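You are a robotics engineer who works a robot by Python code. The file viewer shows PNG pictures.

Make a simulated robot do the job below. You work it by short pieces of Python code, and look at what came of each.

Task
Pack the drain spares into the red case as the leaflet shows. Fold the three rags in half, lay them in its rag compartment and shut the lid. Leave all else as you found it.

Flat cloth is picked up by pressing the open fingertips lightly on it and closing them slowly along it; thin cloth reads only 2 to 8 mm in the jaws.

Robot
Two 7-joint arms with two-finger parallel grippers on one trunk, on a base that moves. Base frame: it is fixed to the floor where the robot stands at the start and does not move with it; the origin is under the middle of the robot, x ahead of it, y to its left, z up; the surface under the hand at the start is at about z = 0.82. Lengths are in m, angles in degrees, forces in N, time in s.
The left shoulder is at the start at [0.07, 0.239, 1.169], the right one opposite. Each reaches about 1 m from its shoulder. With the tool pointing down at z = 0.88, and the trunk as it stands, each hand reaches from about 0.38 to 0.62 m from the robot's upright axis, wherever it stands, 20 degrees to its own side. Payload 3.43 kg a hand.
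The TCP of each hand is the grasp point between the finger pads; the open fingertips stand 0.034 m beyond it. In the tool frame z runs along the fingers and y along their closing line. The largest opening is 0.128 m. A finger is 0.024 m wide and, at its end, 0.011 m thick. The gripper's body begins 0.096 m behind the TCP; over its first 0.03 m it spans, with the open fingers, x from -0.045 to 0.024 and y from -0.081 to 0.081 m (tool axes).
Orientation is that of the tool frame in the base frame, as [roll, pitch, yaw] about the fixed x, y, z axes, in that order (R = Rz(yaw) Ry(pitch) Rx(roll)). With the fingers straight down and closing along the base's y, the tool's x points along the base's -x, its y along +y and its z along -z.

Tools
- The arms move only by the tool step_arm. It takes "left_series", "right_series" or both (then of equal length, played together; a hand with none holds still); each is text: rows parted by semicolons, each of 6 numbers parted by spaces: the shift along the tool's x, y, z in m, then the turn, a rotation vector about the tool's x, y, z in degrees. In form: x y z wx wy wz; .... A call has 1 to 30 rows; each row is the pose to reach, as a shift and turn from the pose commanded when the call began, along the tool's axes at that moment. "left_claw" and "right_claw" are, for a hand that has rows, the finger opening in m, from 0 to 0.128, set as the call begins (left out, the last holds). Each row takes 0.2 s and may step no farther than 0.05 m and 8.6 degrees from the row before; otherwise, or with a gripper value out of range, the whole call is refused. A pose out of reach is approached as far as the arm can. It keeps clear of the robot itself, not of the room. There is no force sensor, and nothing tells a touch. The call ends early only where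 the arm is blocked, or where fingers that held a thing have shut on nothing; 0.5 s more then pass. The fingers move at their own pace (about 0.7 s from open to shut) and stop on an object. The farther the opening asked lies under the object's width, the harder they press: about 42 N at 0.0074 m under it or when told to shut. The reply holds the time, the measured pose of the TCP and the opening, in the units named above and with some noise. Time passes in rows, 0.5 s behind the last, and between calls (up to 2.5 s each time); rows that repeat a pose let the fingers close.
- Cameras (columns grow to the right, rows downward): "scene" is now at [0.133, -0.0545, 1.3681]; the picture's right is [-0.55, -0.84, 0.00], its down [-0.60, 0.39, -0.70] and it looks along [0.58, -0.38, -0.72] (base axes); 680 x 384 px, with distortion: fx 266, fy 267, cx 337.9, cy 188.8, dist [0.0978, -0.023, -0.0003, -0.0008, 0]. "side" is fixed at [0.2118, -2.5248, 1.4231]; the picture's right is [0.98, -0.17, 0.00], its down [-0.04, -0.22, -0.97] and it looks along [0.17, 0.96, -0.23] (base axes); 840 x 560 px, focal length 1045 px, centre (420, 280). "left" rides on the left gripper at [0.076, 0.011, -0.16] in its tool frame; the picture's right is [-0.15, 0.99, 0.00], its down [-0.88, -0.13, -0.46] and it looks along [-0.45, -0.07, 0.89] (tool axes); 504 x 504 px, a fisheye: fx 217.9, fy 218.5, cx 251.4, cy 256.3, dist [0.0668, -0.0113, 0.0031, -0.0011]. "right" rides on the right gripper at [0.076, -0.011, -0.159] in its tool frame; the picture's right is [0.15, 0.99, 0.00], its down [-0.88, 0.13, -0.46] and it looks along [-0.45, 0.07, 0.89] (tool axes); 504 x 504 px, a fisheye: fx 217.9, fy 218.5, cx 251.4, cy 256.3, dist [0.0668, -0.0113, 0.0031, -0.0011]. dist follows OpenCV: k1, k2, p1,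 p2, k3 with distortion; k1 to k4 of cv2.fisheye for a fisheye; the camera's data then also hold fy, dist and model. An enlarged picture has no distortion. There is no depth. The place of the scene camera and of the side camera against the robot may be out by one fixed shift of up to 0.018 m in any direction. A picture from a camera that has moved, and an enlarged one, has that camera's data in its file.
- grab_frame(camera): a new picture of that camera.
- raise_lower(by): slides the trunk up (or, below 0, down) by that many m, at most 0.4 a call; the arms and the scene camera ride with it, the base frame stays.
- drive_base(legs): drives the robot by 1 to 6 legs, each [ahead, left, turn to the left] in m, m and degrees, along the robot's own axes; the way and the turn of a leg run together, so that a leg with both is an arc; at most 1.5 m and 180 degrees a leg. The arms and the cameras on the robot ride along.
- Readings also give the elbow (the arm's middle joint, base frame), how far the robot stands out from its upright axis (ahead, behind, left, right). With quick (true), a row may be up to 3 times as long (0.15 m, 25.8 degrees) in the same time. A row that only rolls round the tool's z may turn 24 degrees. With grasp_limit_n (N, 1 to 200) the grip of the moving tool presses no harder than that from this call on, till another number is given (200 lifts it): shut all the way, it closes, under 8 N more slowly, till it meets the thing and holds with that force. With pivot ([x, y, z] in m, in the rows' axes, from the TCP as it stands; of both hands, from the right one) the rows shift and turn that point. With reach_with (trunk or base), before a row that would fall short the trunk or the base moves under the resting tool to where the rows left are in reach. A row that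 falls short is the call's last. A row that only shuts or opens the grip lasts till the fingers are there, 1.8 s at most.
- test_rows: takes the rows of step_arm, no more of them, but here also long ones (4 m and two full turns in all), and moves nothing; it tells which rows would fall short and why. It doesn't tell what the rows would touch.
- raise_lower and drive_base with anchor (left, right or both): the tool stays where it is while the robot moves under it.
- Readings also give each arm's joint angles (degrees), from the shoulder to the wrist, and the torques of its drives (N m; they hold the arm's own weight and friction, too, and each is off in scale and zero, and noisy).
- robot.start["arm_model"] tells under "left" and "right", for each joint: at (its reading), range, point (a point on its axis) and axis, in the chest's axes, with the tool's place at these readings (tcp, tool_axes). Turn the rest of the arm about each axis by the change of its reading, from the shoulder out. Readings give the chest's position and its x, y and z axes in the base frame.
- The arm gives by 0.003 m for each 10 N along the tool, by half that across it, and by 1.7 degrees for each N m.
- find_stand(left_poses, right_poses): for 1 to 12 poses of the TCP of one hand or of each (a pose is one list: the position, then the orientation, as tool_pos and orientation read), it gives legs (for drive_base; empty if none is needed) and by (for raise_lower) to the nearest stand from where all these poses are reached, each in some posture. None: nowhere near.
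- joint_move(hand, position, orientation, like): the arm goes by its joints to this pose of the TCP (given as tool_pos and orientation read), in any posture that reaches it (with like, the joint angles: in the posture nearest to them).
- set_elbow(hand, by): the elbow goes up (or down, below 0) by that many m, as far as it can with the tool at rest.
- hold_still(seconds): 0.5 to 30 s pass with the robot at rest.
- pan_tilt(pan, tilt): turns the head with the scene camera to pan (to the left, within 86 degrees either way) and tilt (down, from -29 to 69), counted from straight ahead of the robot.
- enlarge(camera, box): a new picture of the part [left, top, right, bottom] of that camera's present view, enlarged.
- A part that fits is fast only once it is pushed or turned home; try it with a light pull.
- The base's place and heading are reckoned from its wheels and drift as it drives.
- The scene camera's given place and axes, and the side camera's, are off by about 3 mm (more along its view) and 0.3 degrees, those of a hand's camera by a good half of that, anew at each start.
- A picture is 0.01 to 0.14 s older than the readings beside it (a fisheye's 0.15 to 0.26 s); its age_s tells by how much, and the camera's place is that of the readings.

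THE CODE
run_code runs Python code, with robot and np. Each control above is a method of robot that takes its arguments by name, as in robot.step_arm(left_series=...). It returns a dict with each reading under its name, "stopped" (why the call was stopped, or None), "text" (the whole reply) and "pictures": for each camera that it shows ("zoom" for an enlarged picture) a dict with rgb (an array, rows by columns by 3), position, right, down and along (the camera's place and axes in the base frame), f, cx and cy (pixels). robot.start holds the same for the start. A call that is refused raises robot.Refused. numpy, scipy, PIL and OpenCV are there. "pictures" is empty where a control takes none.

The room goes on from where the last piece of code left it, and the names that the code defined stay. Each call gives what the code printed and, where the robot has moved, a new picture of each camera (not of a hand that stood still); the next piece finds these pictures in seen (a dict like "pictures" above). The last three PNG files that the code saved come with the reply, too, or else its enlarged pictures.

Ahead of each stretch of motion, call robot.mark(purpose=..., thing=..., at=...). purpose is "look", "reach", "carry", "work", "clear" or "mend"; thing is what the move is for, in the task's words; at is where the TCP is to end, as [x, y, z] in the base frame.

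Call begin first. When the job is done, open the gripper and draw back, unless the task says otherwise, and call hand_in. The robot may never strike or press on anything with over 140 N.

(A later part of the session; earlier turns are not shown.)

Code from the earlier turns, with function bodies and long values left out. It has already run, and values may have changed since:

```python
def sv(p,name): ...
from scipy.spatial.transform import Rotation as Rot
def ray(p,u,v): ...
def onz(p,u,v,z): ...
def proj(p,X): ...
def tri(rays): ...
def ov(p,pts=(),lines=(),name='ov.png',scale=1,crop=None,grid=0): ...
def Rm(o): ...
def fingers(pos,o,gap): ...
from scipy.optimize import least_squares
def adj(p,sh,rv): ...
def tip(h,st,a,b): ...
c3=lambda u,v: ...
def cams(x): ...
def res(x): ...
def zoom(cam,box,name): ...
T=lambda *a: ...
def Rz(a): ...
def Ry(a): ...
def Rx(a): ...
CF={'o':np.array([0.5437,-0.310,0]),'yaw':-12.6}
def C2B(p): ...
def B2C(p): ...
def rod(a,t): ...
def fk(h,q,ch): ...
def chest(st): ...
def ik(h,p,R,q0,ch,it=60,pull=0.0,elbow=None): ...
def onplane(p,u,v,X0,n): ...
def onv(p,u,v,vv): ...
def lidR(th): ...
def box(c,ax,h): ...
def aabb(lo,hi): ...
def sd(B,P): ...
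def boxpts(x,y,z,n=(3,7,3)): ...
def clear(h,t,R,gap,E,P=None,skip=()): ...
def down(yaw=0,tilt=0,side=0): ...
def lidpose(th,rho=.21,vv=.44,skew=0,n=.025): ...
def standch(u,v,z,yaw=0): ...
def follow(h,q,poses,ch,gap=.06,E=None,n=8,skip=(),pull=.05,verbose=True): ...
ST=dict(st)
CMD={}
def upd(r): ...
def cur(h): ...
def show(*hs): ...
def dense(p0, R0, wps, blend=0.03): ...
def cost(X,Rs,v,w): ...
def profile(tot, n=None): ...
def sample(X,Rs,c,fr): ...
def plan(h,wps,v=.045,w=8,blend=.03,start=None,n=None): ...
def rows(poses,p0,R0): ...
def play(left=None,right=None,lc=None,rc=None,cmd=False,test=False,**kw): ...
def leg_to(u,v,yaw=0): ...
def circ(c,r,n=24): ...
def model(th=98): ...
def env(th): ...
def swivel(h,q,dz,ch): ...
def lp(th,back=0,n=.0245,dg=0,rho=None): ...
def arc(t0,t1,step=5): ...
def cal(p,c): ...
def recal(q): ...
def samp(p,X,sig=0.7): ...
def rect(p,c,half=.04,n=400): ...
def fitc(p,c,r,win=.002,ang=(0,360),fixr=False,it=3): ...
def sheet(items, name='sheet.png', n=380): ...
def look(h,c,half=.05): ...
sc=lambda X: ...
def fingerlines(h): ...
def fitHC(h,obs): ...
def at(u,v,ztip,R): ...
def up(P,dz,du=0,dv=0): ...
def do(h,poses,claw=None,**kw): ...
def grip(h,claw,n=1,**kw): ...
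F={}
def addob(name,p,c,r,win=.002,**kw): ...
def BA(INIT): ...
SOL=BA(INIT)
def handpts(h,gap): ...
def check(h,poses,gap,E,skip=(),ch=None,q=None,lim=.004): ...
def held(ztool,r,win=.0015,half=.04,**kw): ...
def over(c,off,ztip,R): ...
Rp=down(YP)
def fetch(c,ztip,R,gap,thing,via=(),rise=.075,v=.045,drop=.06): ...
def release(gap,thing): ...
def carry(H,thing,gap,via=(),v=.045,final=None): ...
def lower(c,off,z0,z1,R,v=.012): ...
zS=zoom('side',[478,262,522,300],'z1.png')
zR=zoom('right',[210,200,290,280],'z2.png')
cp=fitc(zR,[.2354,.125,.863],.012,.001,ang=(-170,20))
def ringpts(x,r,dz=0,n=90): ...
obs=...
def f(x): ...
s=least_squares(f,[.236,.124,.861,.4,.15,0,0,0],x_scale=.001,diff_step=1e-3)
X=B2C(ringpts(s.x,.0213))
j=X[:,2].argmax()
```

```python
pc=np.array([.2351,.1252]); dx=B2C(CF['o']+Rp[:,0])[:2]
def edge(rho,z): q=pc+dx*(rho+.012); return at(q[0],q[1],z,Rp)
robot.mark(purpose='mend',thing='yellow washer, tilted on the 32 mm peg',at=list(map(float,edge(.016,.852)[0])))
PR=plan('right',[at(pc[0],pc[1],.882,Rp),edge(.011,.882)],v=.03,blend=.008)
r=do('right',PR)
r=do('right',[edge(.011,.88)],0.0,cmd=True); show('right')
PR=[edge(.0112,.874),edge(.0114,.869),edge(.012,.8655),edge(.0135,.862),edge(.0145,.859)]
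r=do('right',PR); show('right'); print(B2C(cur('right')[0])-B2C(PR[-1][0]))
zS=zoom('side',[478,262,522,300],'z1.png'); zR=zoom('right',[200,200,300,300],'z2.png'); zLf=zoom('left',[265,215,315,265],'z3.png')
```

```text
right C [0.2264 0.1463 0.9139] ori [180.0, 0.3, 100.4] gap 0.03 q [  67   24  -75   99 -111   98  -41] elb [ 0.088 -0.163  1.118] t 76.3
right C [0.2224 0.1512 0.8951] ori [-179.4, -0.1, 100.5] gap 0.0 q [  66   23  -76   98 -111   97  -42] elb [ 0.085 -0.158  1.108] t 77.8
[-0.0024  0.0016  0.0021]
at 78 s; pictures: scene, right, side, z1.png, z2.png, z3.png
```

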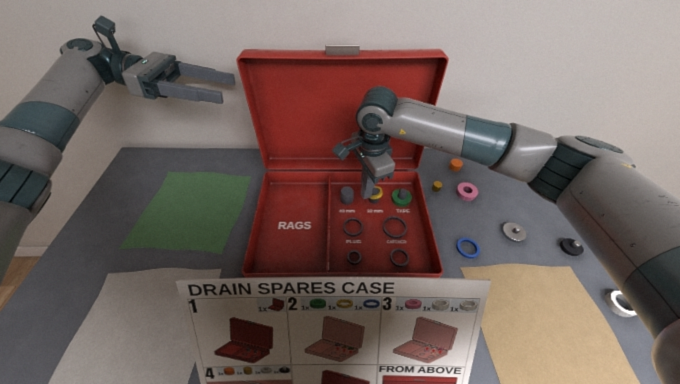

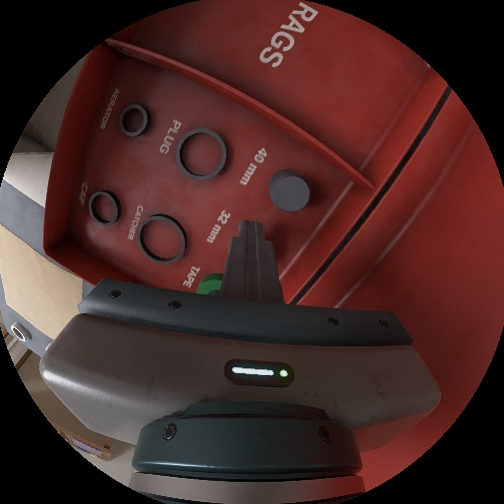

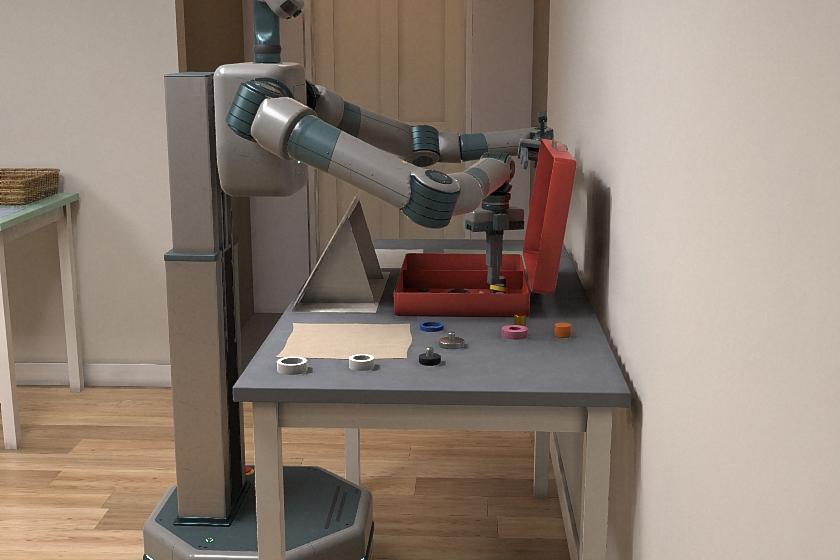

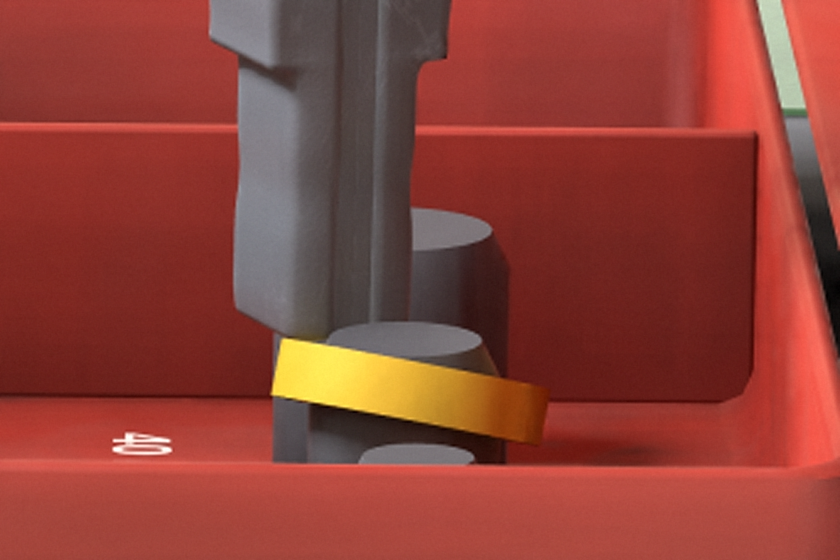

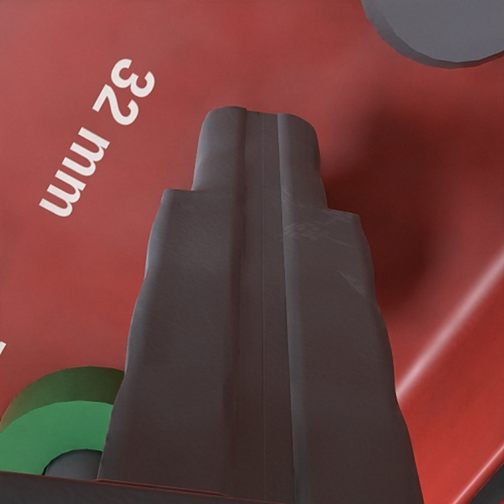

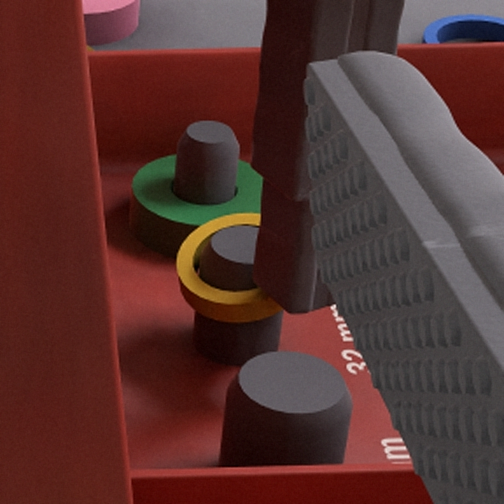

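```python
PR=[edge(.0147,.856),edge(.0150,.853),edge(.0155,.851)]
r=do('right',PR,cmd=True); show('right'); print(B2C(cur('right')[0])-B2C(PR[-1][0]))
zS=zoom('side',[478,262,522,300],'z1.png'); zLf=zoom('left',[265,215,315,265],'z3.png')
```

```text
right C [0.2219 0.1522 0.89  ] ori [-179.6, -0.2, 100.2] gap 0.0 q [  65   23  -76   98 -112   96  -42] elb [ 0.084 -0.158  1.105] t 79.0
[-0.0025  0.0016  0.005 ]
at 79 s; pictures: scene, right, side, z1.png, z3.png
```

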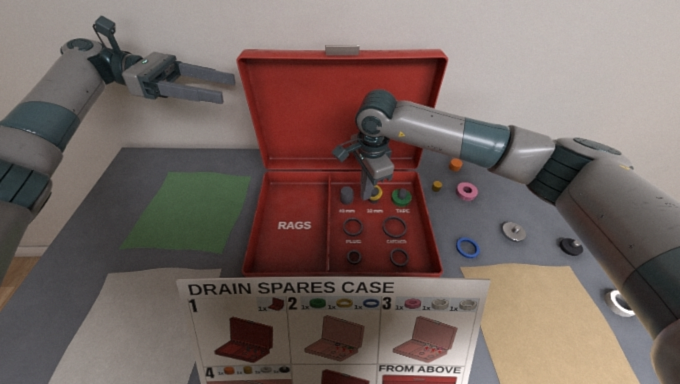

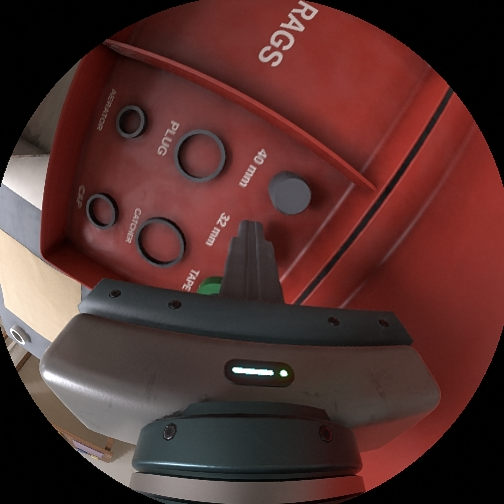

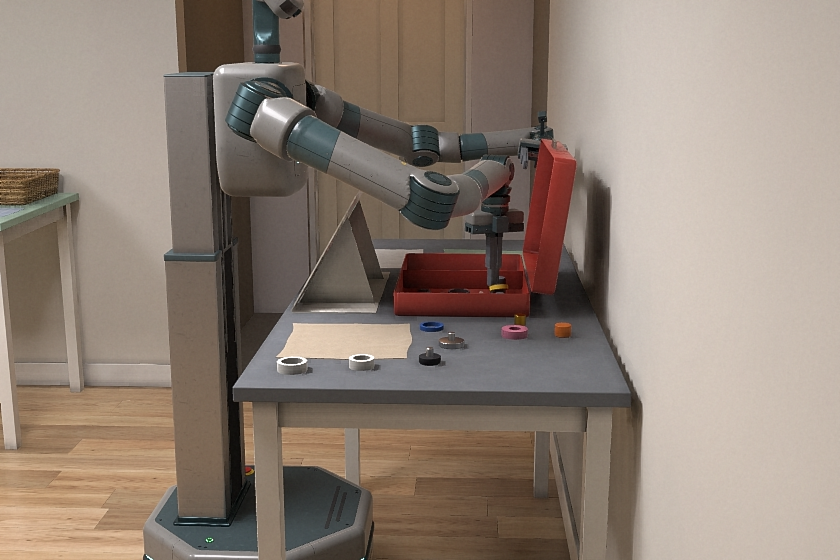

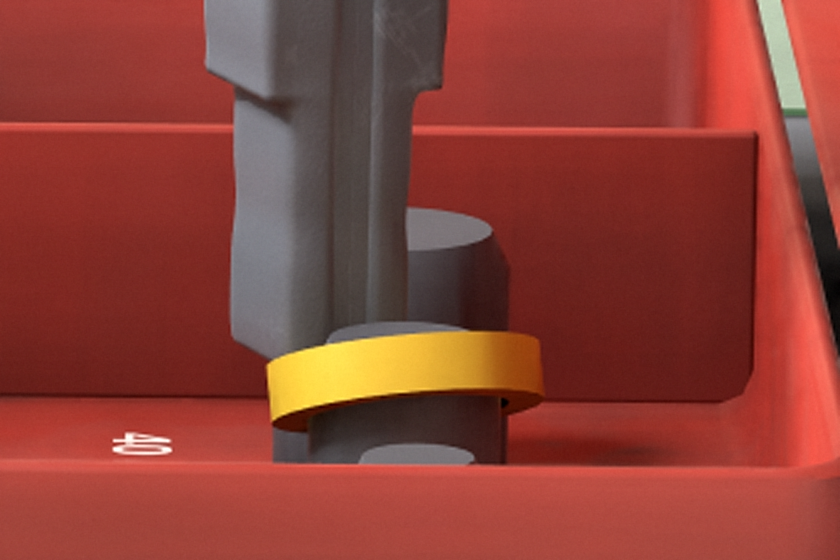

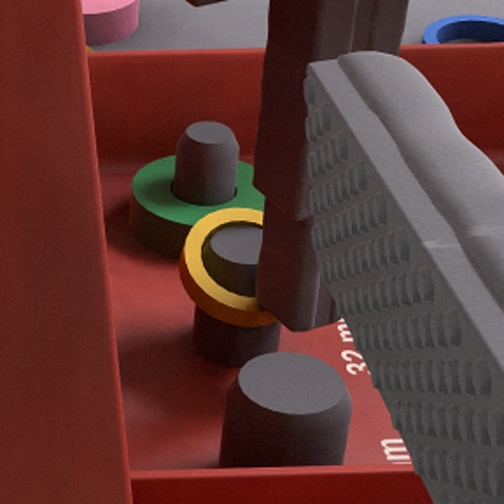

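```python
robot.mark(purpose='work',thing='yellow washer, press it home on the 32 mm peg',at=list(map(float,at(pc[0],pc[1],.8325,Rp)[0])))
PR=plan('right',[edge(.0175,.878)],v=.03,start=CMD['right'])
r=do('right',PR,cmd=True)
r=do('right',plan('right',[at(pc[0],pc[1],.876,Rp)],v=.02),.0335); show('right')
zR=zoom('right',[205,190,295,280],'z2.png'); cp=fitc(zR,[pc[0],pc[1],.863],.012,.001); print(cp)
sheet([(zR,cp[0],[cp[1]],.03)])
zS=zoom('side',[478,262,522,300],'z1.png')
```

```text
right C [0.2349 0.1261 0.91  ] ori [-179.8, 0.3, 100.4] gap 0.034 q [  67   26  -76   99 -110   97  -44] elb [ 0.083 -0.177  1.12 ] t 81.1
(array([0.2355, 0.1256, 0.863 ]), np.float64(0.012171746204603972), 6.939971945153564e-05)
at 81 s; pictures: scene, right, side, z2.png, sheet.png, z1.png
```

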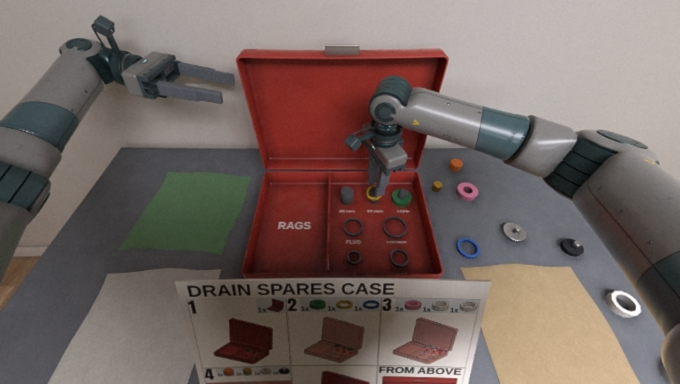

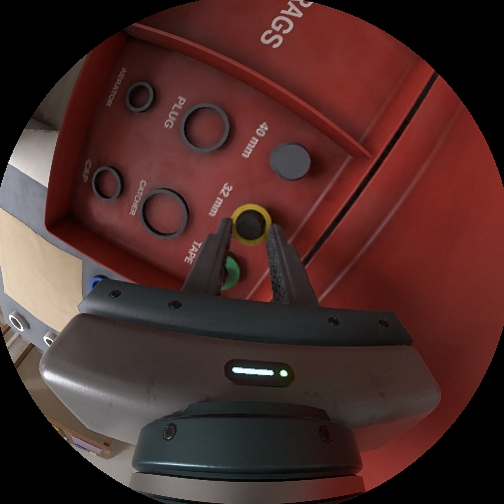

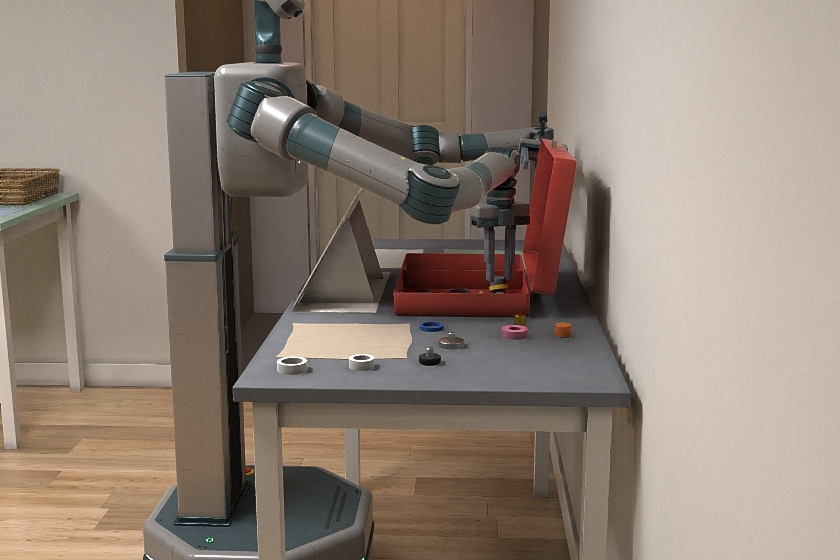

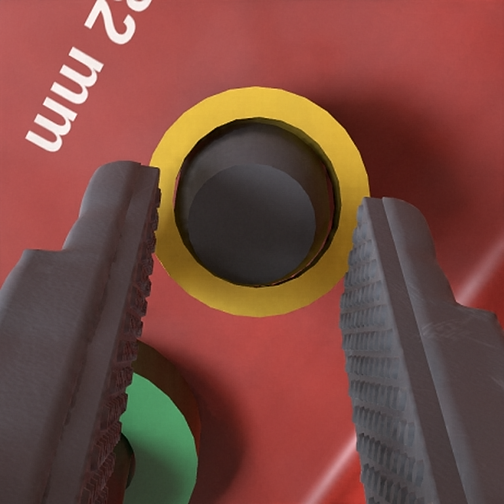

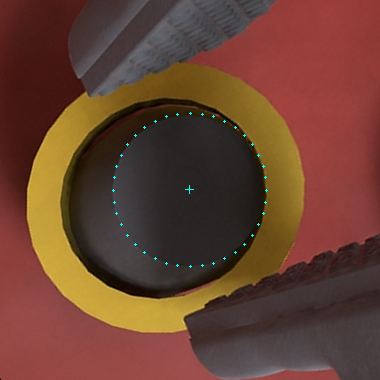

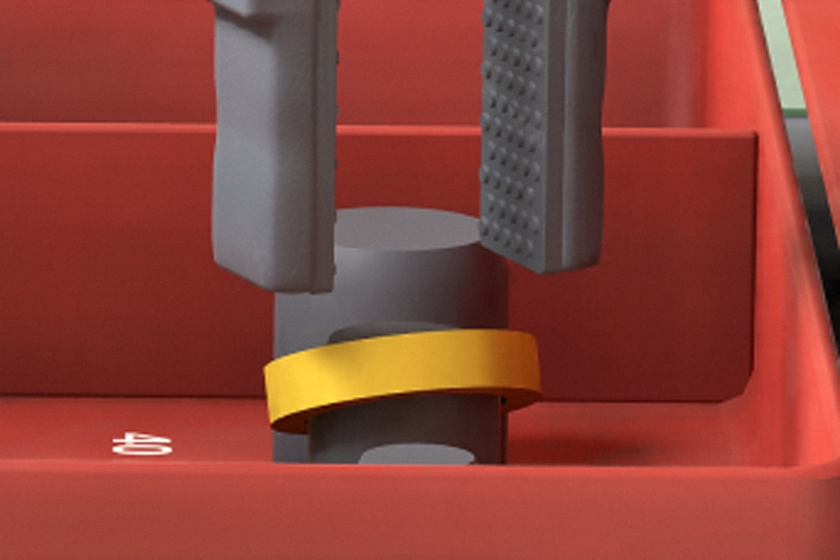

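```python
pc=cp[0][:2].copy()
PR=[at(pc[0],pc[1],z,Rp) for z in (.870,.865,.861,.858,.855,.852,.850)]
r=do('right',PR); show('right'); print(B2C(cur('right')[0])-B2C(PR[-1][0]))
zR=zoom('right',[205,190,295,280],'z2.png');zS=zoom('side',[478,262,522,300],'z1.png'); zLf=zoom('left',[265,215,315,265],'z3.png')
```

```text
right C [0.2358 0.125  0.8839] ori [180.0, -0.2, 100.5] gap 0.034 q [  65   26  -76   97 -112   94  -45] elb [ 0.078 -0.177  1.108] t 82.9
[ 0.0003 -0.0007 -0.0001]
at 83 s; pictures: scene, right, side, z2.png, z1.png, z3.png
```

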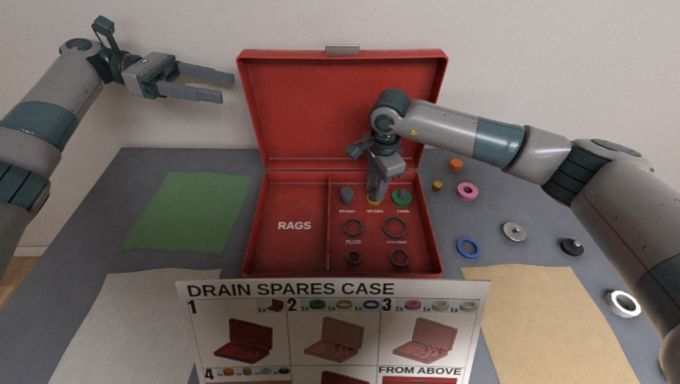

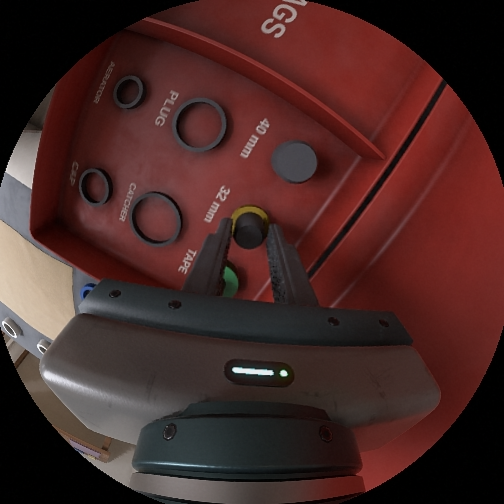

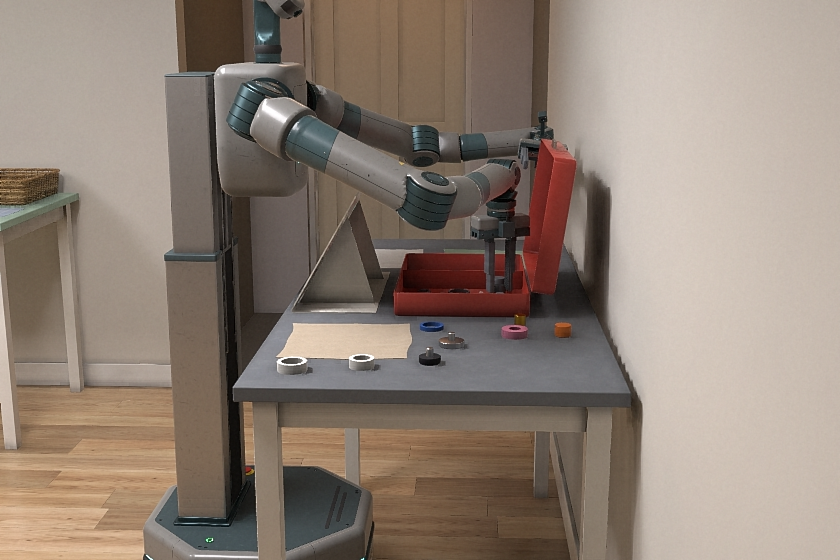

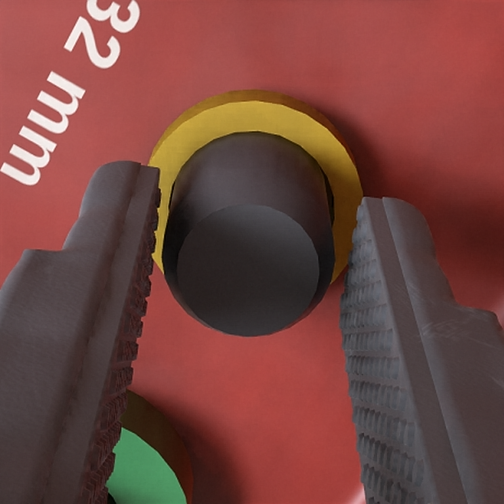

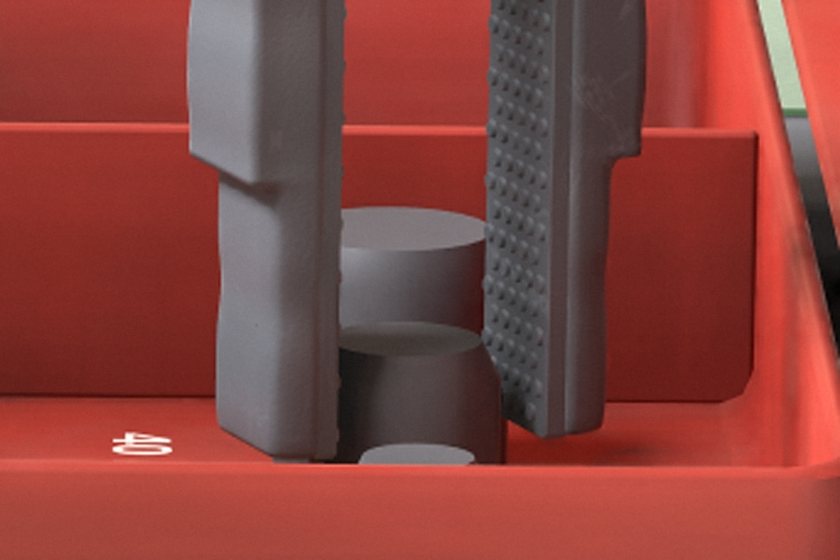

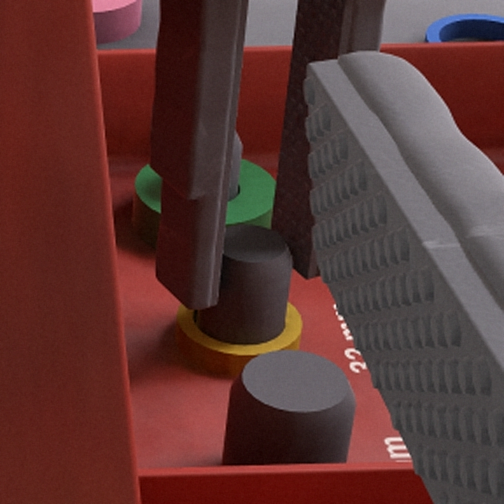

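```python
F['p32']=(np.r_[pc,.863],.012)
Vp=look('right',F['p40'][0],.035); cp40=fitc(Vp,F['p40'][0],.016,.0012); print(cp40)
G,PR=fetch(SOL['blu'],.8218,down(-55),.065,'blue washer',via=[at(.17,0,.905,down(-60))])
r=do('right',PR,.065); show('right')
Pk=look('right',SOL['blu'][:3],.04); c1=fitc(Pk,SOL['blu'][:3],.0253,.0015); print(c1,Pk['tR'].T@(C2B(c1[0])-Pk['tp']), fitc(Pk,c1[0],.0197,.001))
r=grip('right',.0492); show('right')
ob,Ph,cc,rr=held(.028,.025); sheet([(Pk,c1[0],[c1[1]],.035),(Ph,cc,[rr],.035),(Vp,cp40[0],[cp40[1]],.03)])
```

```text
(array([0.2347, 0.2034, 0.863 ]), np.float64(0.015806096087655753), 2.792399937995797e-05)
right 10 rows; ikerr 0.000 q [  67   62  -93  124 -112   77  -59] elb [-0.07 -0.38  1.18] [(0.0146, ('fing', 'wB'), 0), (0.02, ('fing', 'lidB'), 0), (0.0296, ('fing', 'wR'), 4)]
right C [ 0.0883 -0.0945  0.8551] ori [179.7, 0.0, 112.2] gap 0.065 q [  53   61  -76  125 -115   85  -62] elb [-0.094 -0.381  1.135] t 86.1
(array([ 0.0889, -0.094 ,  0.8268]), np.float64(0.025492266398382188), 2.4907151119374905e-05) [0.0001 0.0006 0.0283] (array([ 0.0889, -0.094 ,  0.8268]), np.float64(0.019898794946642293), 3.464123893755961e-05)
right C [ 0.089  -0.0944  0.8556] ori [179.8, -0.1, 112.3] gap 0.0494 q [  53   61  -76  125 -115   85  -62] elb [-0.093 -0.38   1.135] t 91.2
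held [-0.0005  0.0003  0.028 ] r 0.02508 e 0.00010
at 91 s; pictures: scene, right, side, sheet.png
```

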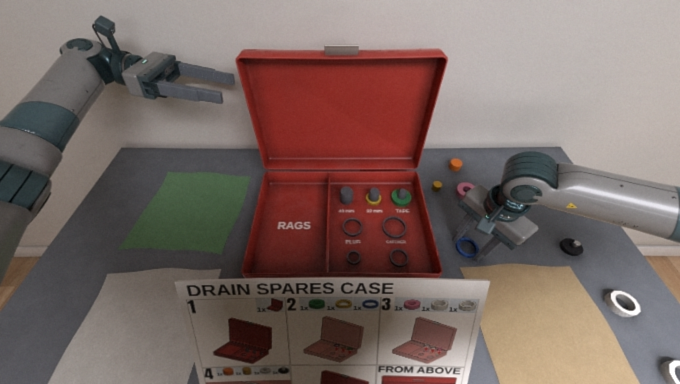

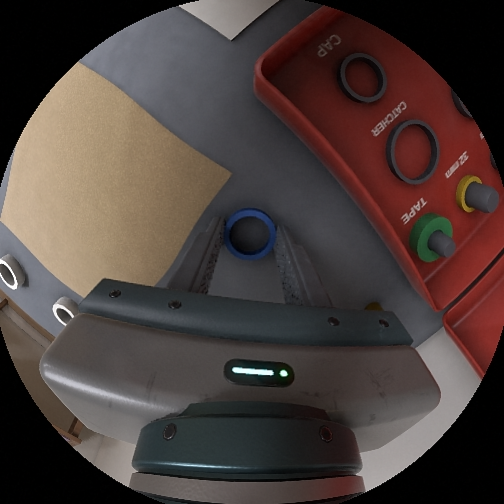

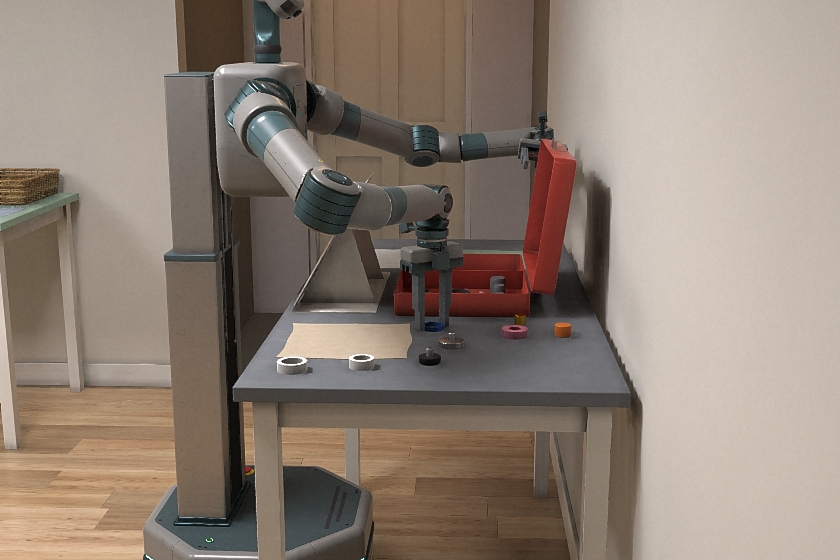

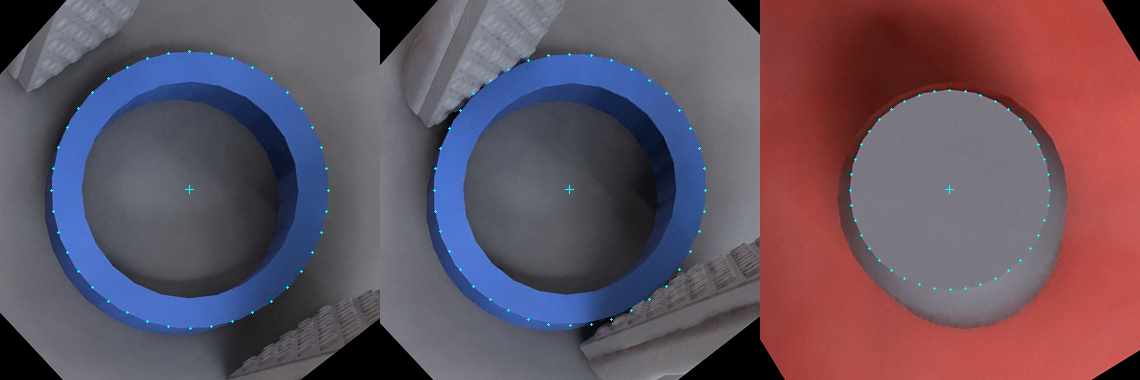

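```python
H=over(cp40[0],ob,.871,Rp)
r=carry(H,'blue washer, onto the 40 mm peg',.05); show('right'); print('err',B2C(cur('right')[0])-B2C(H[0]))
ob2,Ph,cc,rr=held(.028,.025); print(cc, cp40)
cp=fitc(Ph,cp40[0],.016,.001,ang=(-170,30)); print(cp)
sheet([(Ph,cp[0],[cp[1]],.03),(Ph,cc,[rr],.03)])
zoom('side',[478,262,522,300],'z2.png');
```

```text
right 11 rows; ikerr 0.000 q [  79   17  -95   92 -100   82  -37] elb [ 0.12 -0.11  1.19] [(0.0212, ('fing', 'div'), 10), (0.023, ('fing', 'wB'), 10), (0.0285, ('fing', 'lidB'), 10)]
right C [0.2346 0.2041 0.9048] ori [-180.0, 0.1, 100.5] gap 0.0493 q [  67   16  -77   93 -112   97  -40] elb [ 0.103 -0.109  1.115] t 94.6
err [ 0.0004  0.0004 -0.0002]
held [-0.0004  0.0005  0.028 ] r 0.02479 e 0.00009
[0.2353 0.2039 0.8768] (array([0.2347, 0.2034, 0.863 ]), np.float64(0.015806096087655753), 2.792399937995797e-05)
(array([0.2352, 0.2032, 0.863 ]), np.float64(0.01587961193578396), 8.155015302877921e-05)
at 95 s; pictures: scene, right, side, sheet.png, z2.png
```

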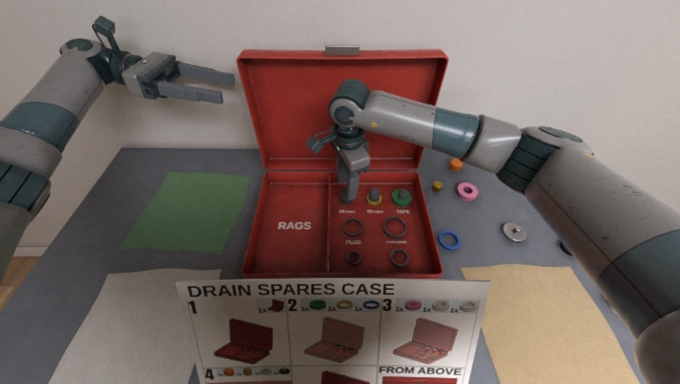

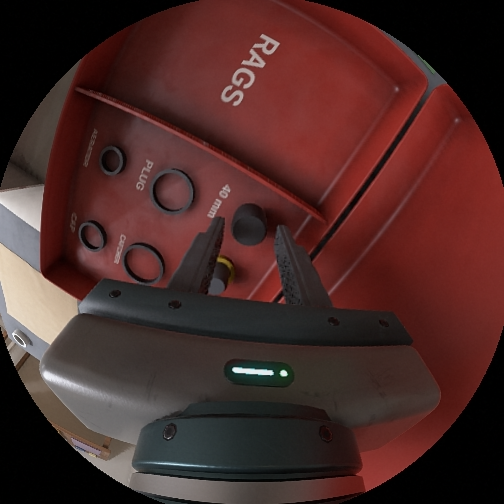

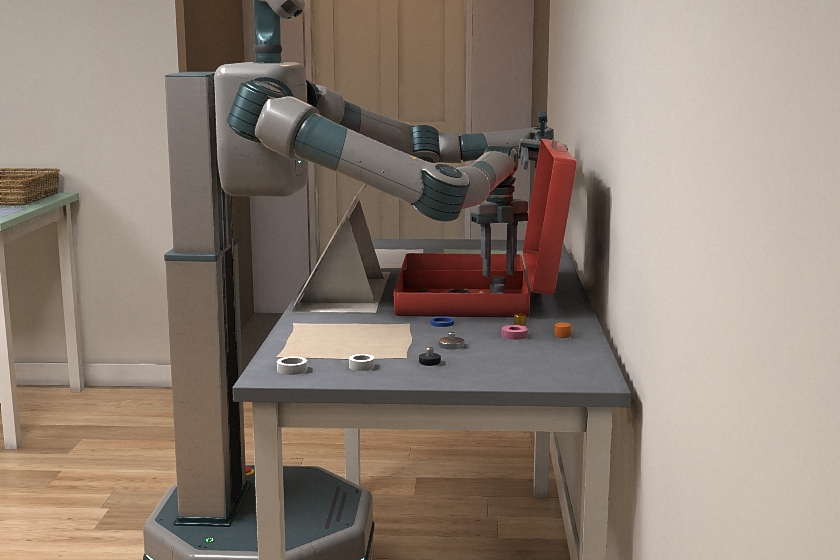

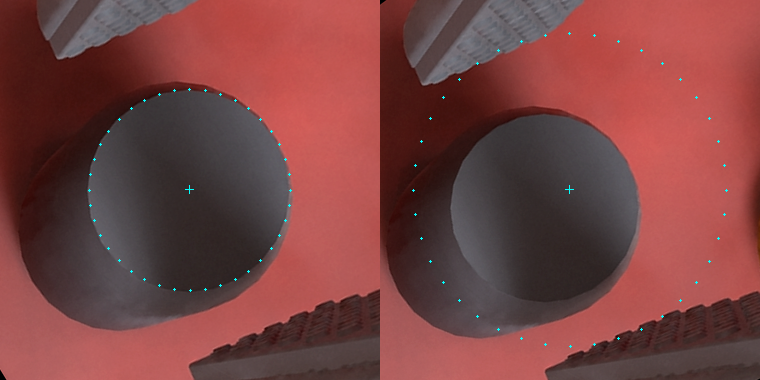

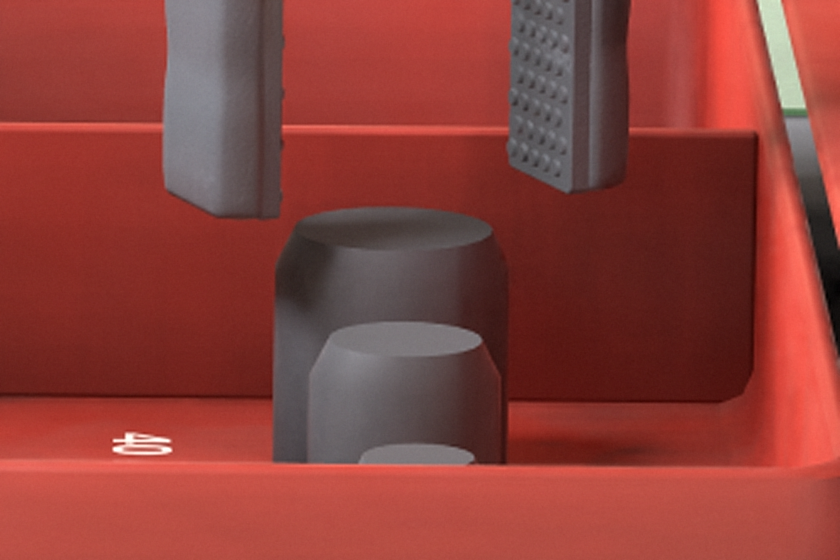

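```python
cp40=cp
def slook(c,half=.05):
    p0=cal(robot.grab_frame(camera='scene')['pictures']['scene'],'scene')
    uv=proj(p0,circ(c,half)); lo=uv.min(0);hi=uv.max(0); m=(lo+hi)/2; s=max((hi-lo).max()/2,20)
    return cal(robot.enlarge(camera='scene',box=[int(max(0,m[0]-s*1.77)),int(max(0,m[1]-s)),int(min(680,m[0]+s*1.77)),int(min(384,m[1]+s))])['pictures']['zoom'],'scene')
c0=B2C(onz(cal(seen['scene'],'scene'),448,239,.828)); Pb=slook(c0,.05); cb=fitc(Pb,c0,.0253,.003); print(cb)
Pq=slook([.134,-.22,.83],.05); cq=fitc(Pq,[.134,-.22,.83],.0255,.003); print(cq,'scene bias',cq[0]-SOL['cat'][:3])
sheet([(Pb,cb[0],[cb[1]],.06),(Pq,cq[0],[cq[1]],.04)])
```

```text
(array([ 0.1102, -0.0566,  0.828 ]), np.float64(0.025531964938665542), 3.0006814852655332e-05)
(array([ 0.1353, -0.2222,  0.83  ]), np.float64(0.025772812302815935), 5.0127662254126554e-05) scene bias [ 0.0015 -0.0022  0.0001]
at 95 s; pictures: sheet.png
```

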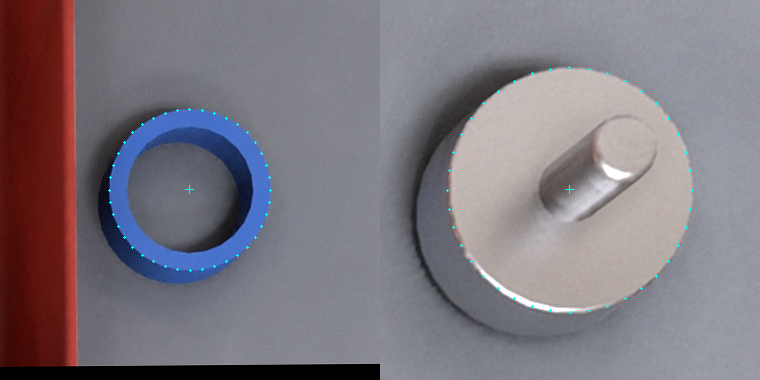

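```python
cb=np.array([.1089,-.0547,.828])
G,PR=fetch(cb,.8215,Rp,.066,'blue washer'); robot.mark(purpose='mend',thing='blue washer, slipped onto the table',at=list(map(float,G[0])))
r=do('right',PR,.066); show('right')
Pk=look('right',cb,.04); c1=fitc(Pk,cb,.0253,.002); print(c1,Pk['tR'].T@(C2B(c1[0])-Pk['tp']))
r=grip('right',.047); show('right')
ob,Ph,cc,rr=held(.028,.0245); sheet([(Pk,c1[0],[c1[1]],.035),(Ph,cc,[rr],.035)])
```

```text
right 10 rows; ikerr 0.000 q [  69   55  -95  122 -112   78  -43] elb [-0.03 -0.35  1.17] [(0.0245, ('fing', 'wR'), 8), (0.0272, ('fing', 'wB'), 0), (0.0276, ('fing', 'lidB'), 0)]
right C [ 0.1078 -0.0555  0.8548] ori [179.9, 0.0, 100.0] gap 0.0664 q [  54   54  -75  123 -115   88  -46] elb [-0.059 -0.351  1.117] t 97.5
(array([ 0.1097, -0.0548,  0.828 ]), np.float64(0.025287620038953736), 2.4898845323331337e-05) [-0.0001  0.002   0.0268]
right C [ 0.1077 -0.0544  0.8551] ori [-179.9, 0.0, 100.1] gap 0.0475 q [  54   54  -75  123 -115   88  -46] elb [-0.058 -0.351  1.116] t 98.7
held [-0.001   0.0006  0.028 ] r 0.02474 e 0.00023
at 99 s; pictures: scene, right, side, sheet.png
```

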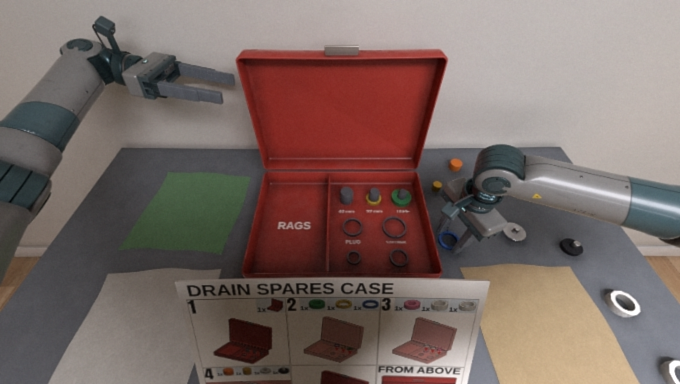

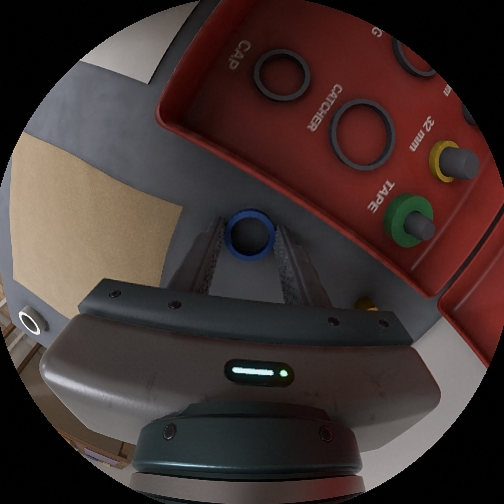

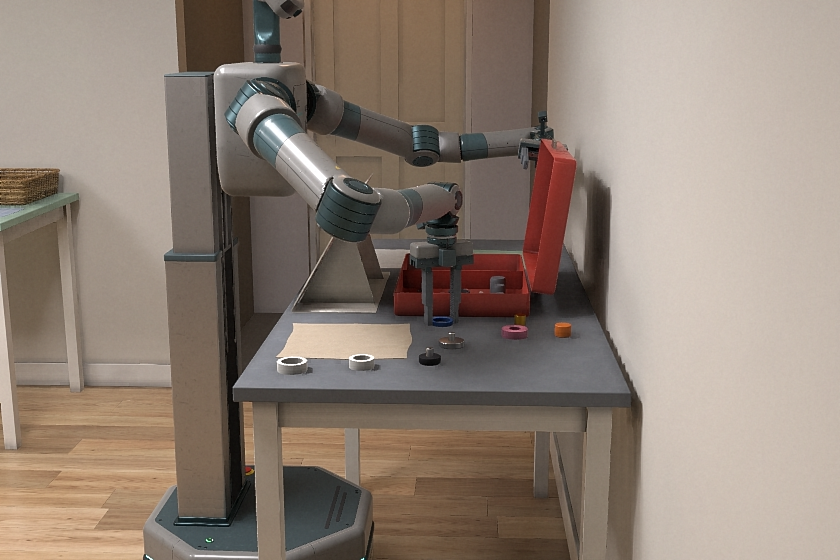

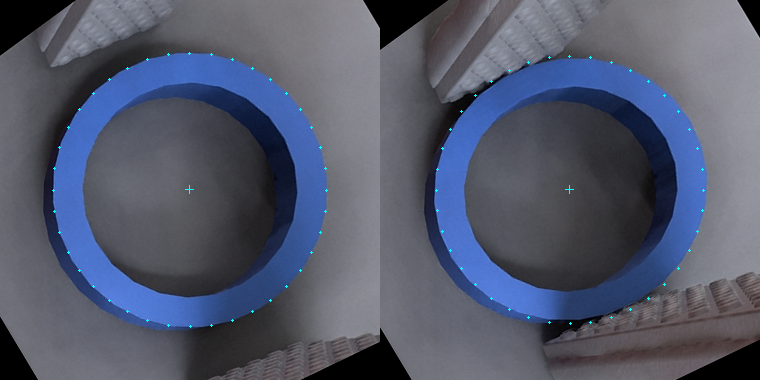

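```python
H=over(cp40[0],ob,.871,Rp)
r=carry(H,'blue washer, onto the 40 mm peg',.05,v=.035); show('right'); print('err',B2C(cur('right')[0])-B2C(H[0]))
ob2,Ph,cc,rr=held(.028,.0245); print(cc, cp40)
cp=fitc(Ph,cp40[0],.0159,.001,ang=(-170,30),fixr=True); print(cp)
sheet([(Ph,cp[0],[cp[1]],.03),(Ph,cc,[rr],.03)])
zoom('side',[478,262,522,300],'z2.png');
```

```text
right 13 rows; ikerr 0.000 q [ 81  17 -97  92 -99  81 -36] elb [ 0.13 -0.11  1.2 ] [(0.021, ('fing', 'div'), 12), (0.0229, ('fing', 'wB'), 12), (0.0282, ('fing', 'wR'), 0)]
right C [0.234  0.2034 0.9048] ori [-179.8, 0.0, 100.1] gap 0.0468 q [  67   16  -77   93 -112   97  -40] elb [ 0.102 -0.109  1.114] t 102.6
err [-0.0003 -0.0004 -0.0002]
held [0.0005 0.0001 0.028 ] r 0.02388 e 0.00009
[0.2337 0.2039 0.8768] (array([0.2352, 0.2032, 0.863 ]), np.float64(0.01587961193578396), 8.155015302877921e-05)
(array([0.2352, 0.2032, 0.863 ]), 0.0159, 9.23933087027663e-05)
at 103 s; pictures: scene, right, side, sheet.png, z2.png
```

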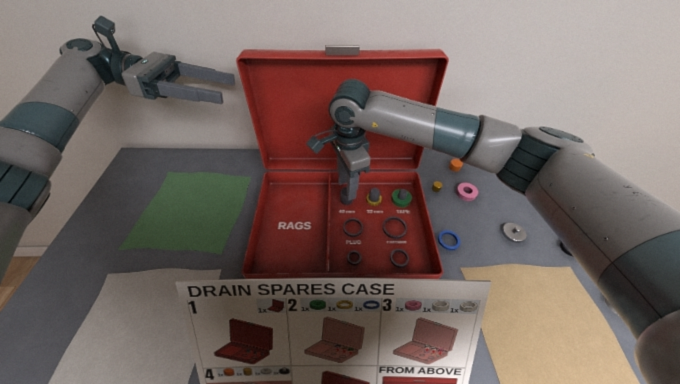

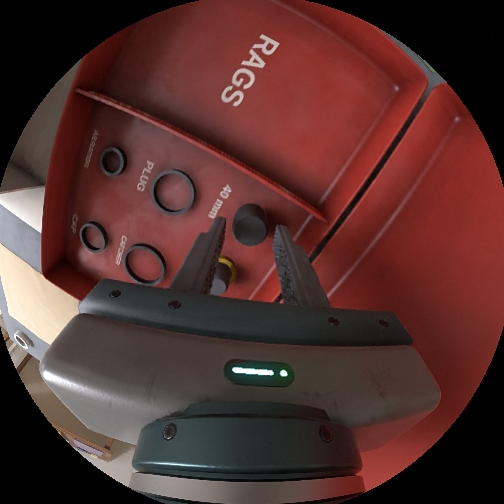

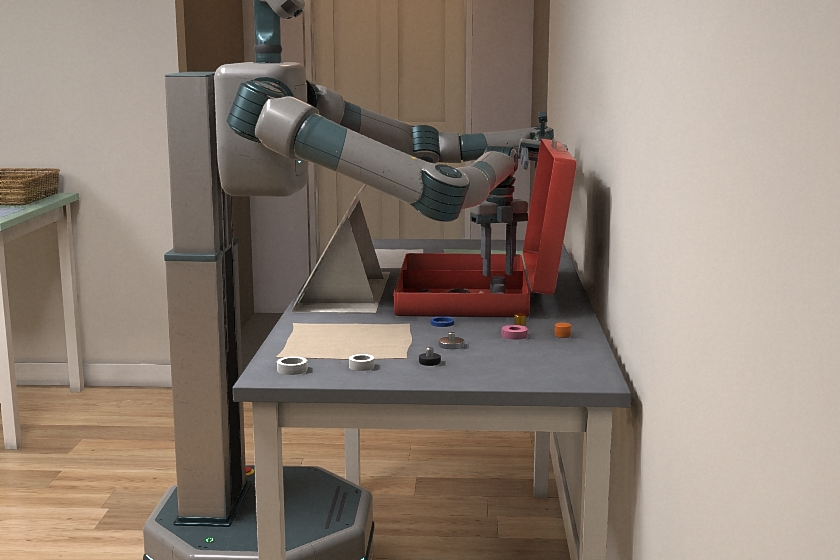

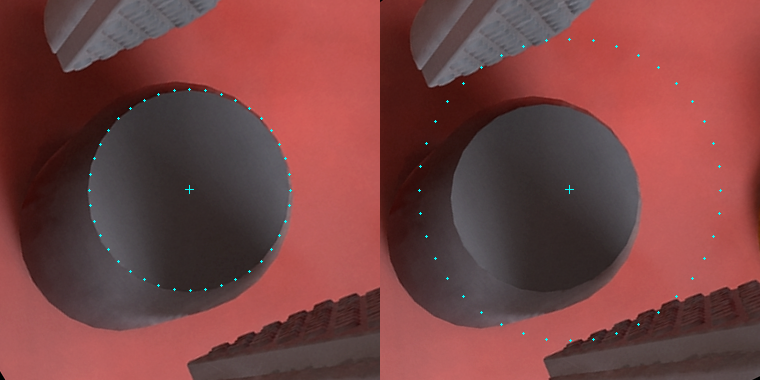

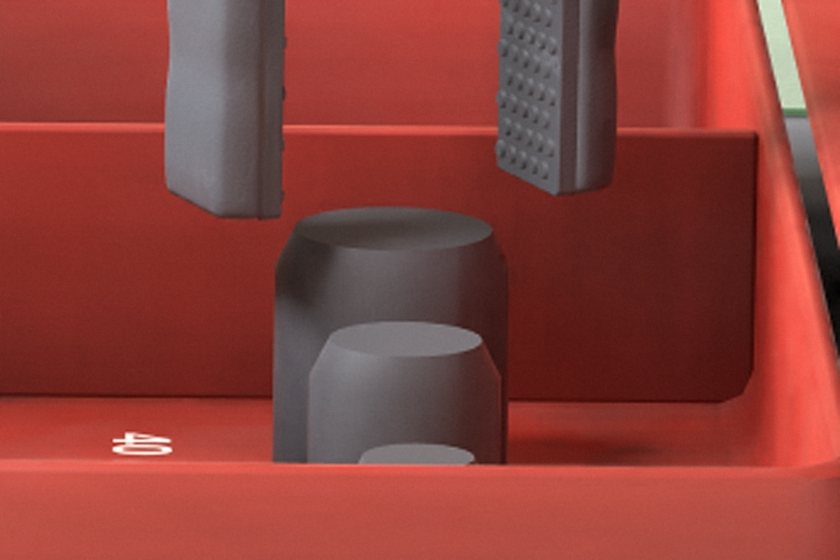

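```python
Pb=slook([.11,-.056,.828],.05); cb_=fitc(Pb,[.1102,-.0566,.828],.0253,.003); print(cb_)
zoom('side',[420,300,465,340],'z2.png')
cb=cb_[0]+[-.0005,.0018,0]
G,PR=fetch(cb,.8212,Rp,.066,'blue washer'); robot.mark(purpose='mend',thing='blue washer, left behind on the table',at=list(map(float,G[0])))
r=do('right',PR,.066); show('right')
Pk=look('right',cb,.04); c1=fitc(Pk,cb,.0253,.002); print(c1,Pk['tR'].T@(C2B(c1[0])-Pk['tp']))
r=grip('right',.0435); show('right')
ob,Ph,cc,rr=held(.028,.0235,.002); sheet([(Pb,cb_[0],[cb_[1]],.04),(Pk,c1[0],[c1[1]],.035),(Ph,cc,[rr],.035)])
zoom('side',[420,300,465,340],'z3.png');
```

```text
(array([ 0.1108, -0.0563,  0.828 ]), np.float64(0.025519178933913738), 3.0838530663848305e-05)
right 10 rows; ikerr 0.000 q [  69   55  -95  122 -112   78  -43] elb [-0.03 -0.35  1.17] [(0.0243, ('fing', 'wR'), 8), (0.0274, ('fing', 'wB'), 0), (0.0281, ('fing', 'lidB'), 0)]
right C [ 0.1107 -0.0558  0.8541] ori [179.8, 0.0, 100.7] gap 0.0658 q [  54   54  -75  122 -115   88  -47] elb [-0.058 -0.351  1.117] t 105.5
(array([ 0.1103, -0.0546,  0.828 ]), np.float64(0.025296104582806733), 2.732064630639409e-05) [ 0.0013 -0.      0.0261]
right C [ 0.1105 -0.0542  0.854 ] ori [-180.0, 0.0, 100.8] gap 0.0435 q [  54   54  -75  122 -115   88  -47] elb [-0.057 -0.35   1.116] t 107.1
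held [ 0.0005 -0.0004  0.028 ] r 0.02371 e 0.00018
at 107 s; pictures: scene, right, side, z2.png, sheet.png, z3.png
```

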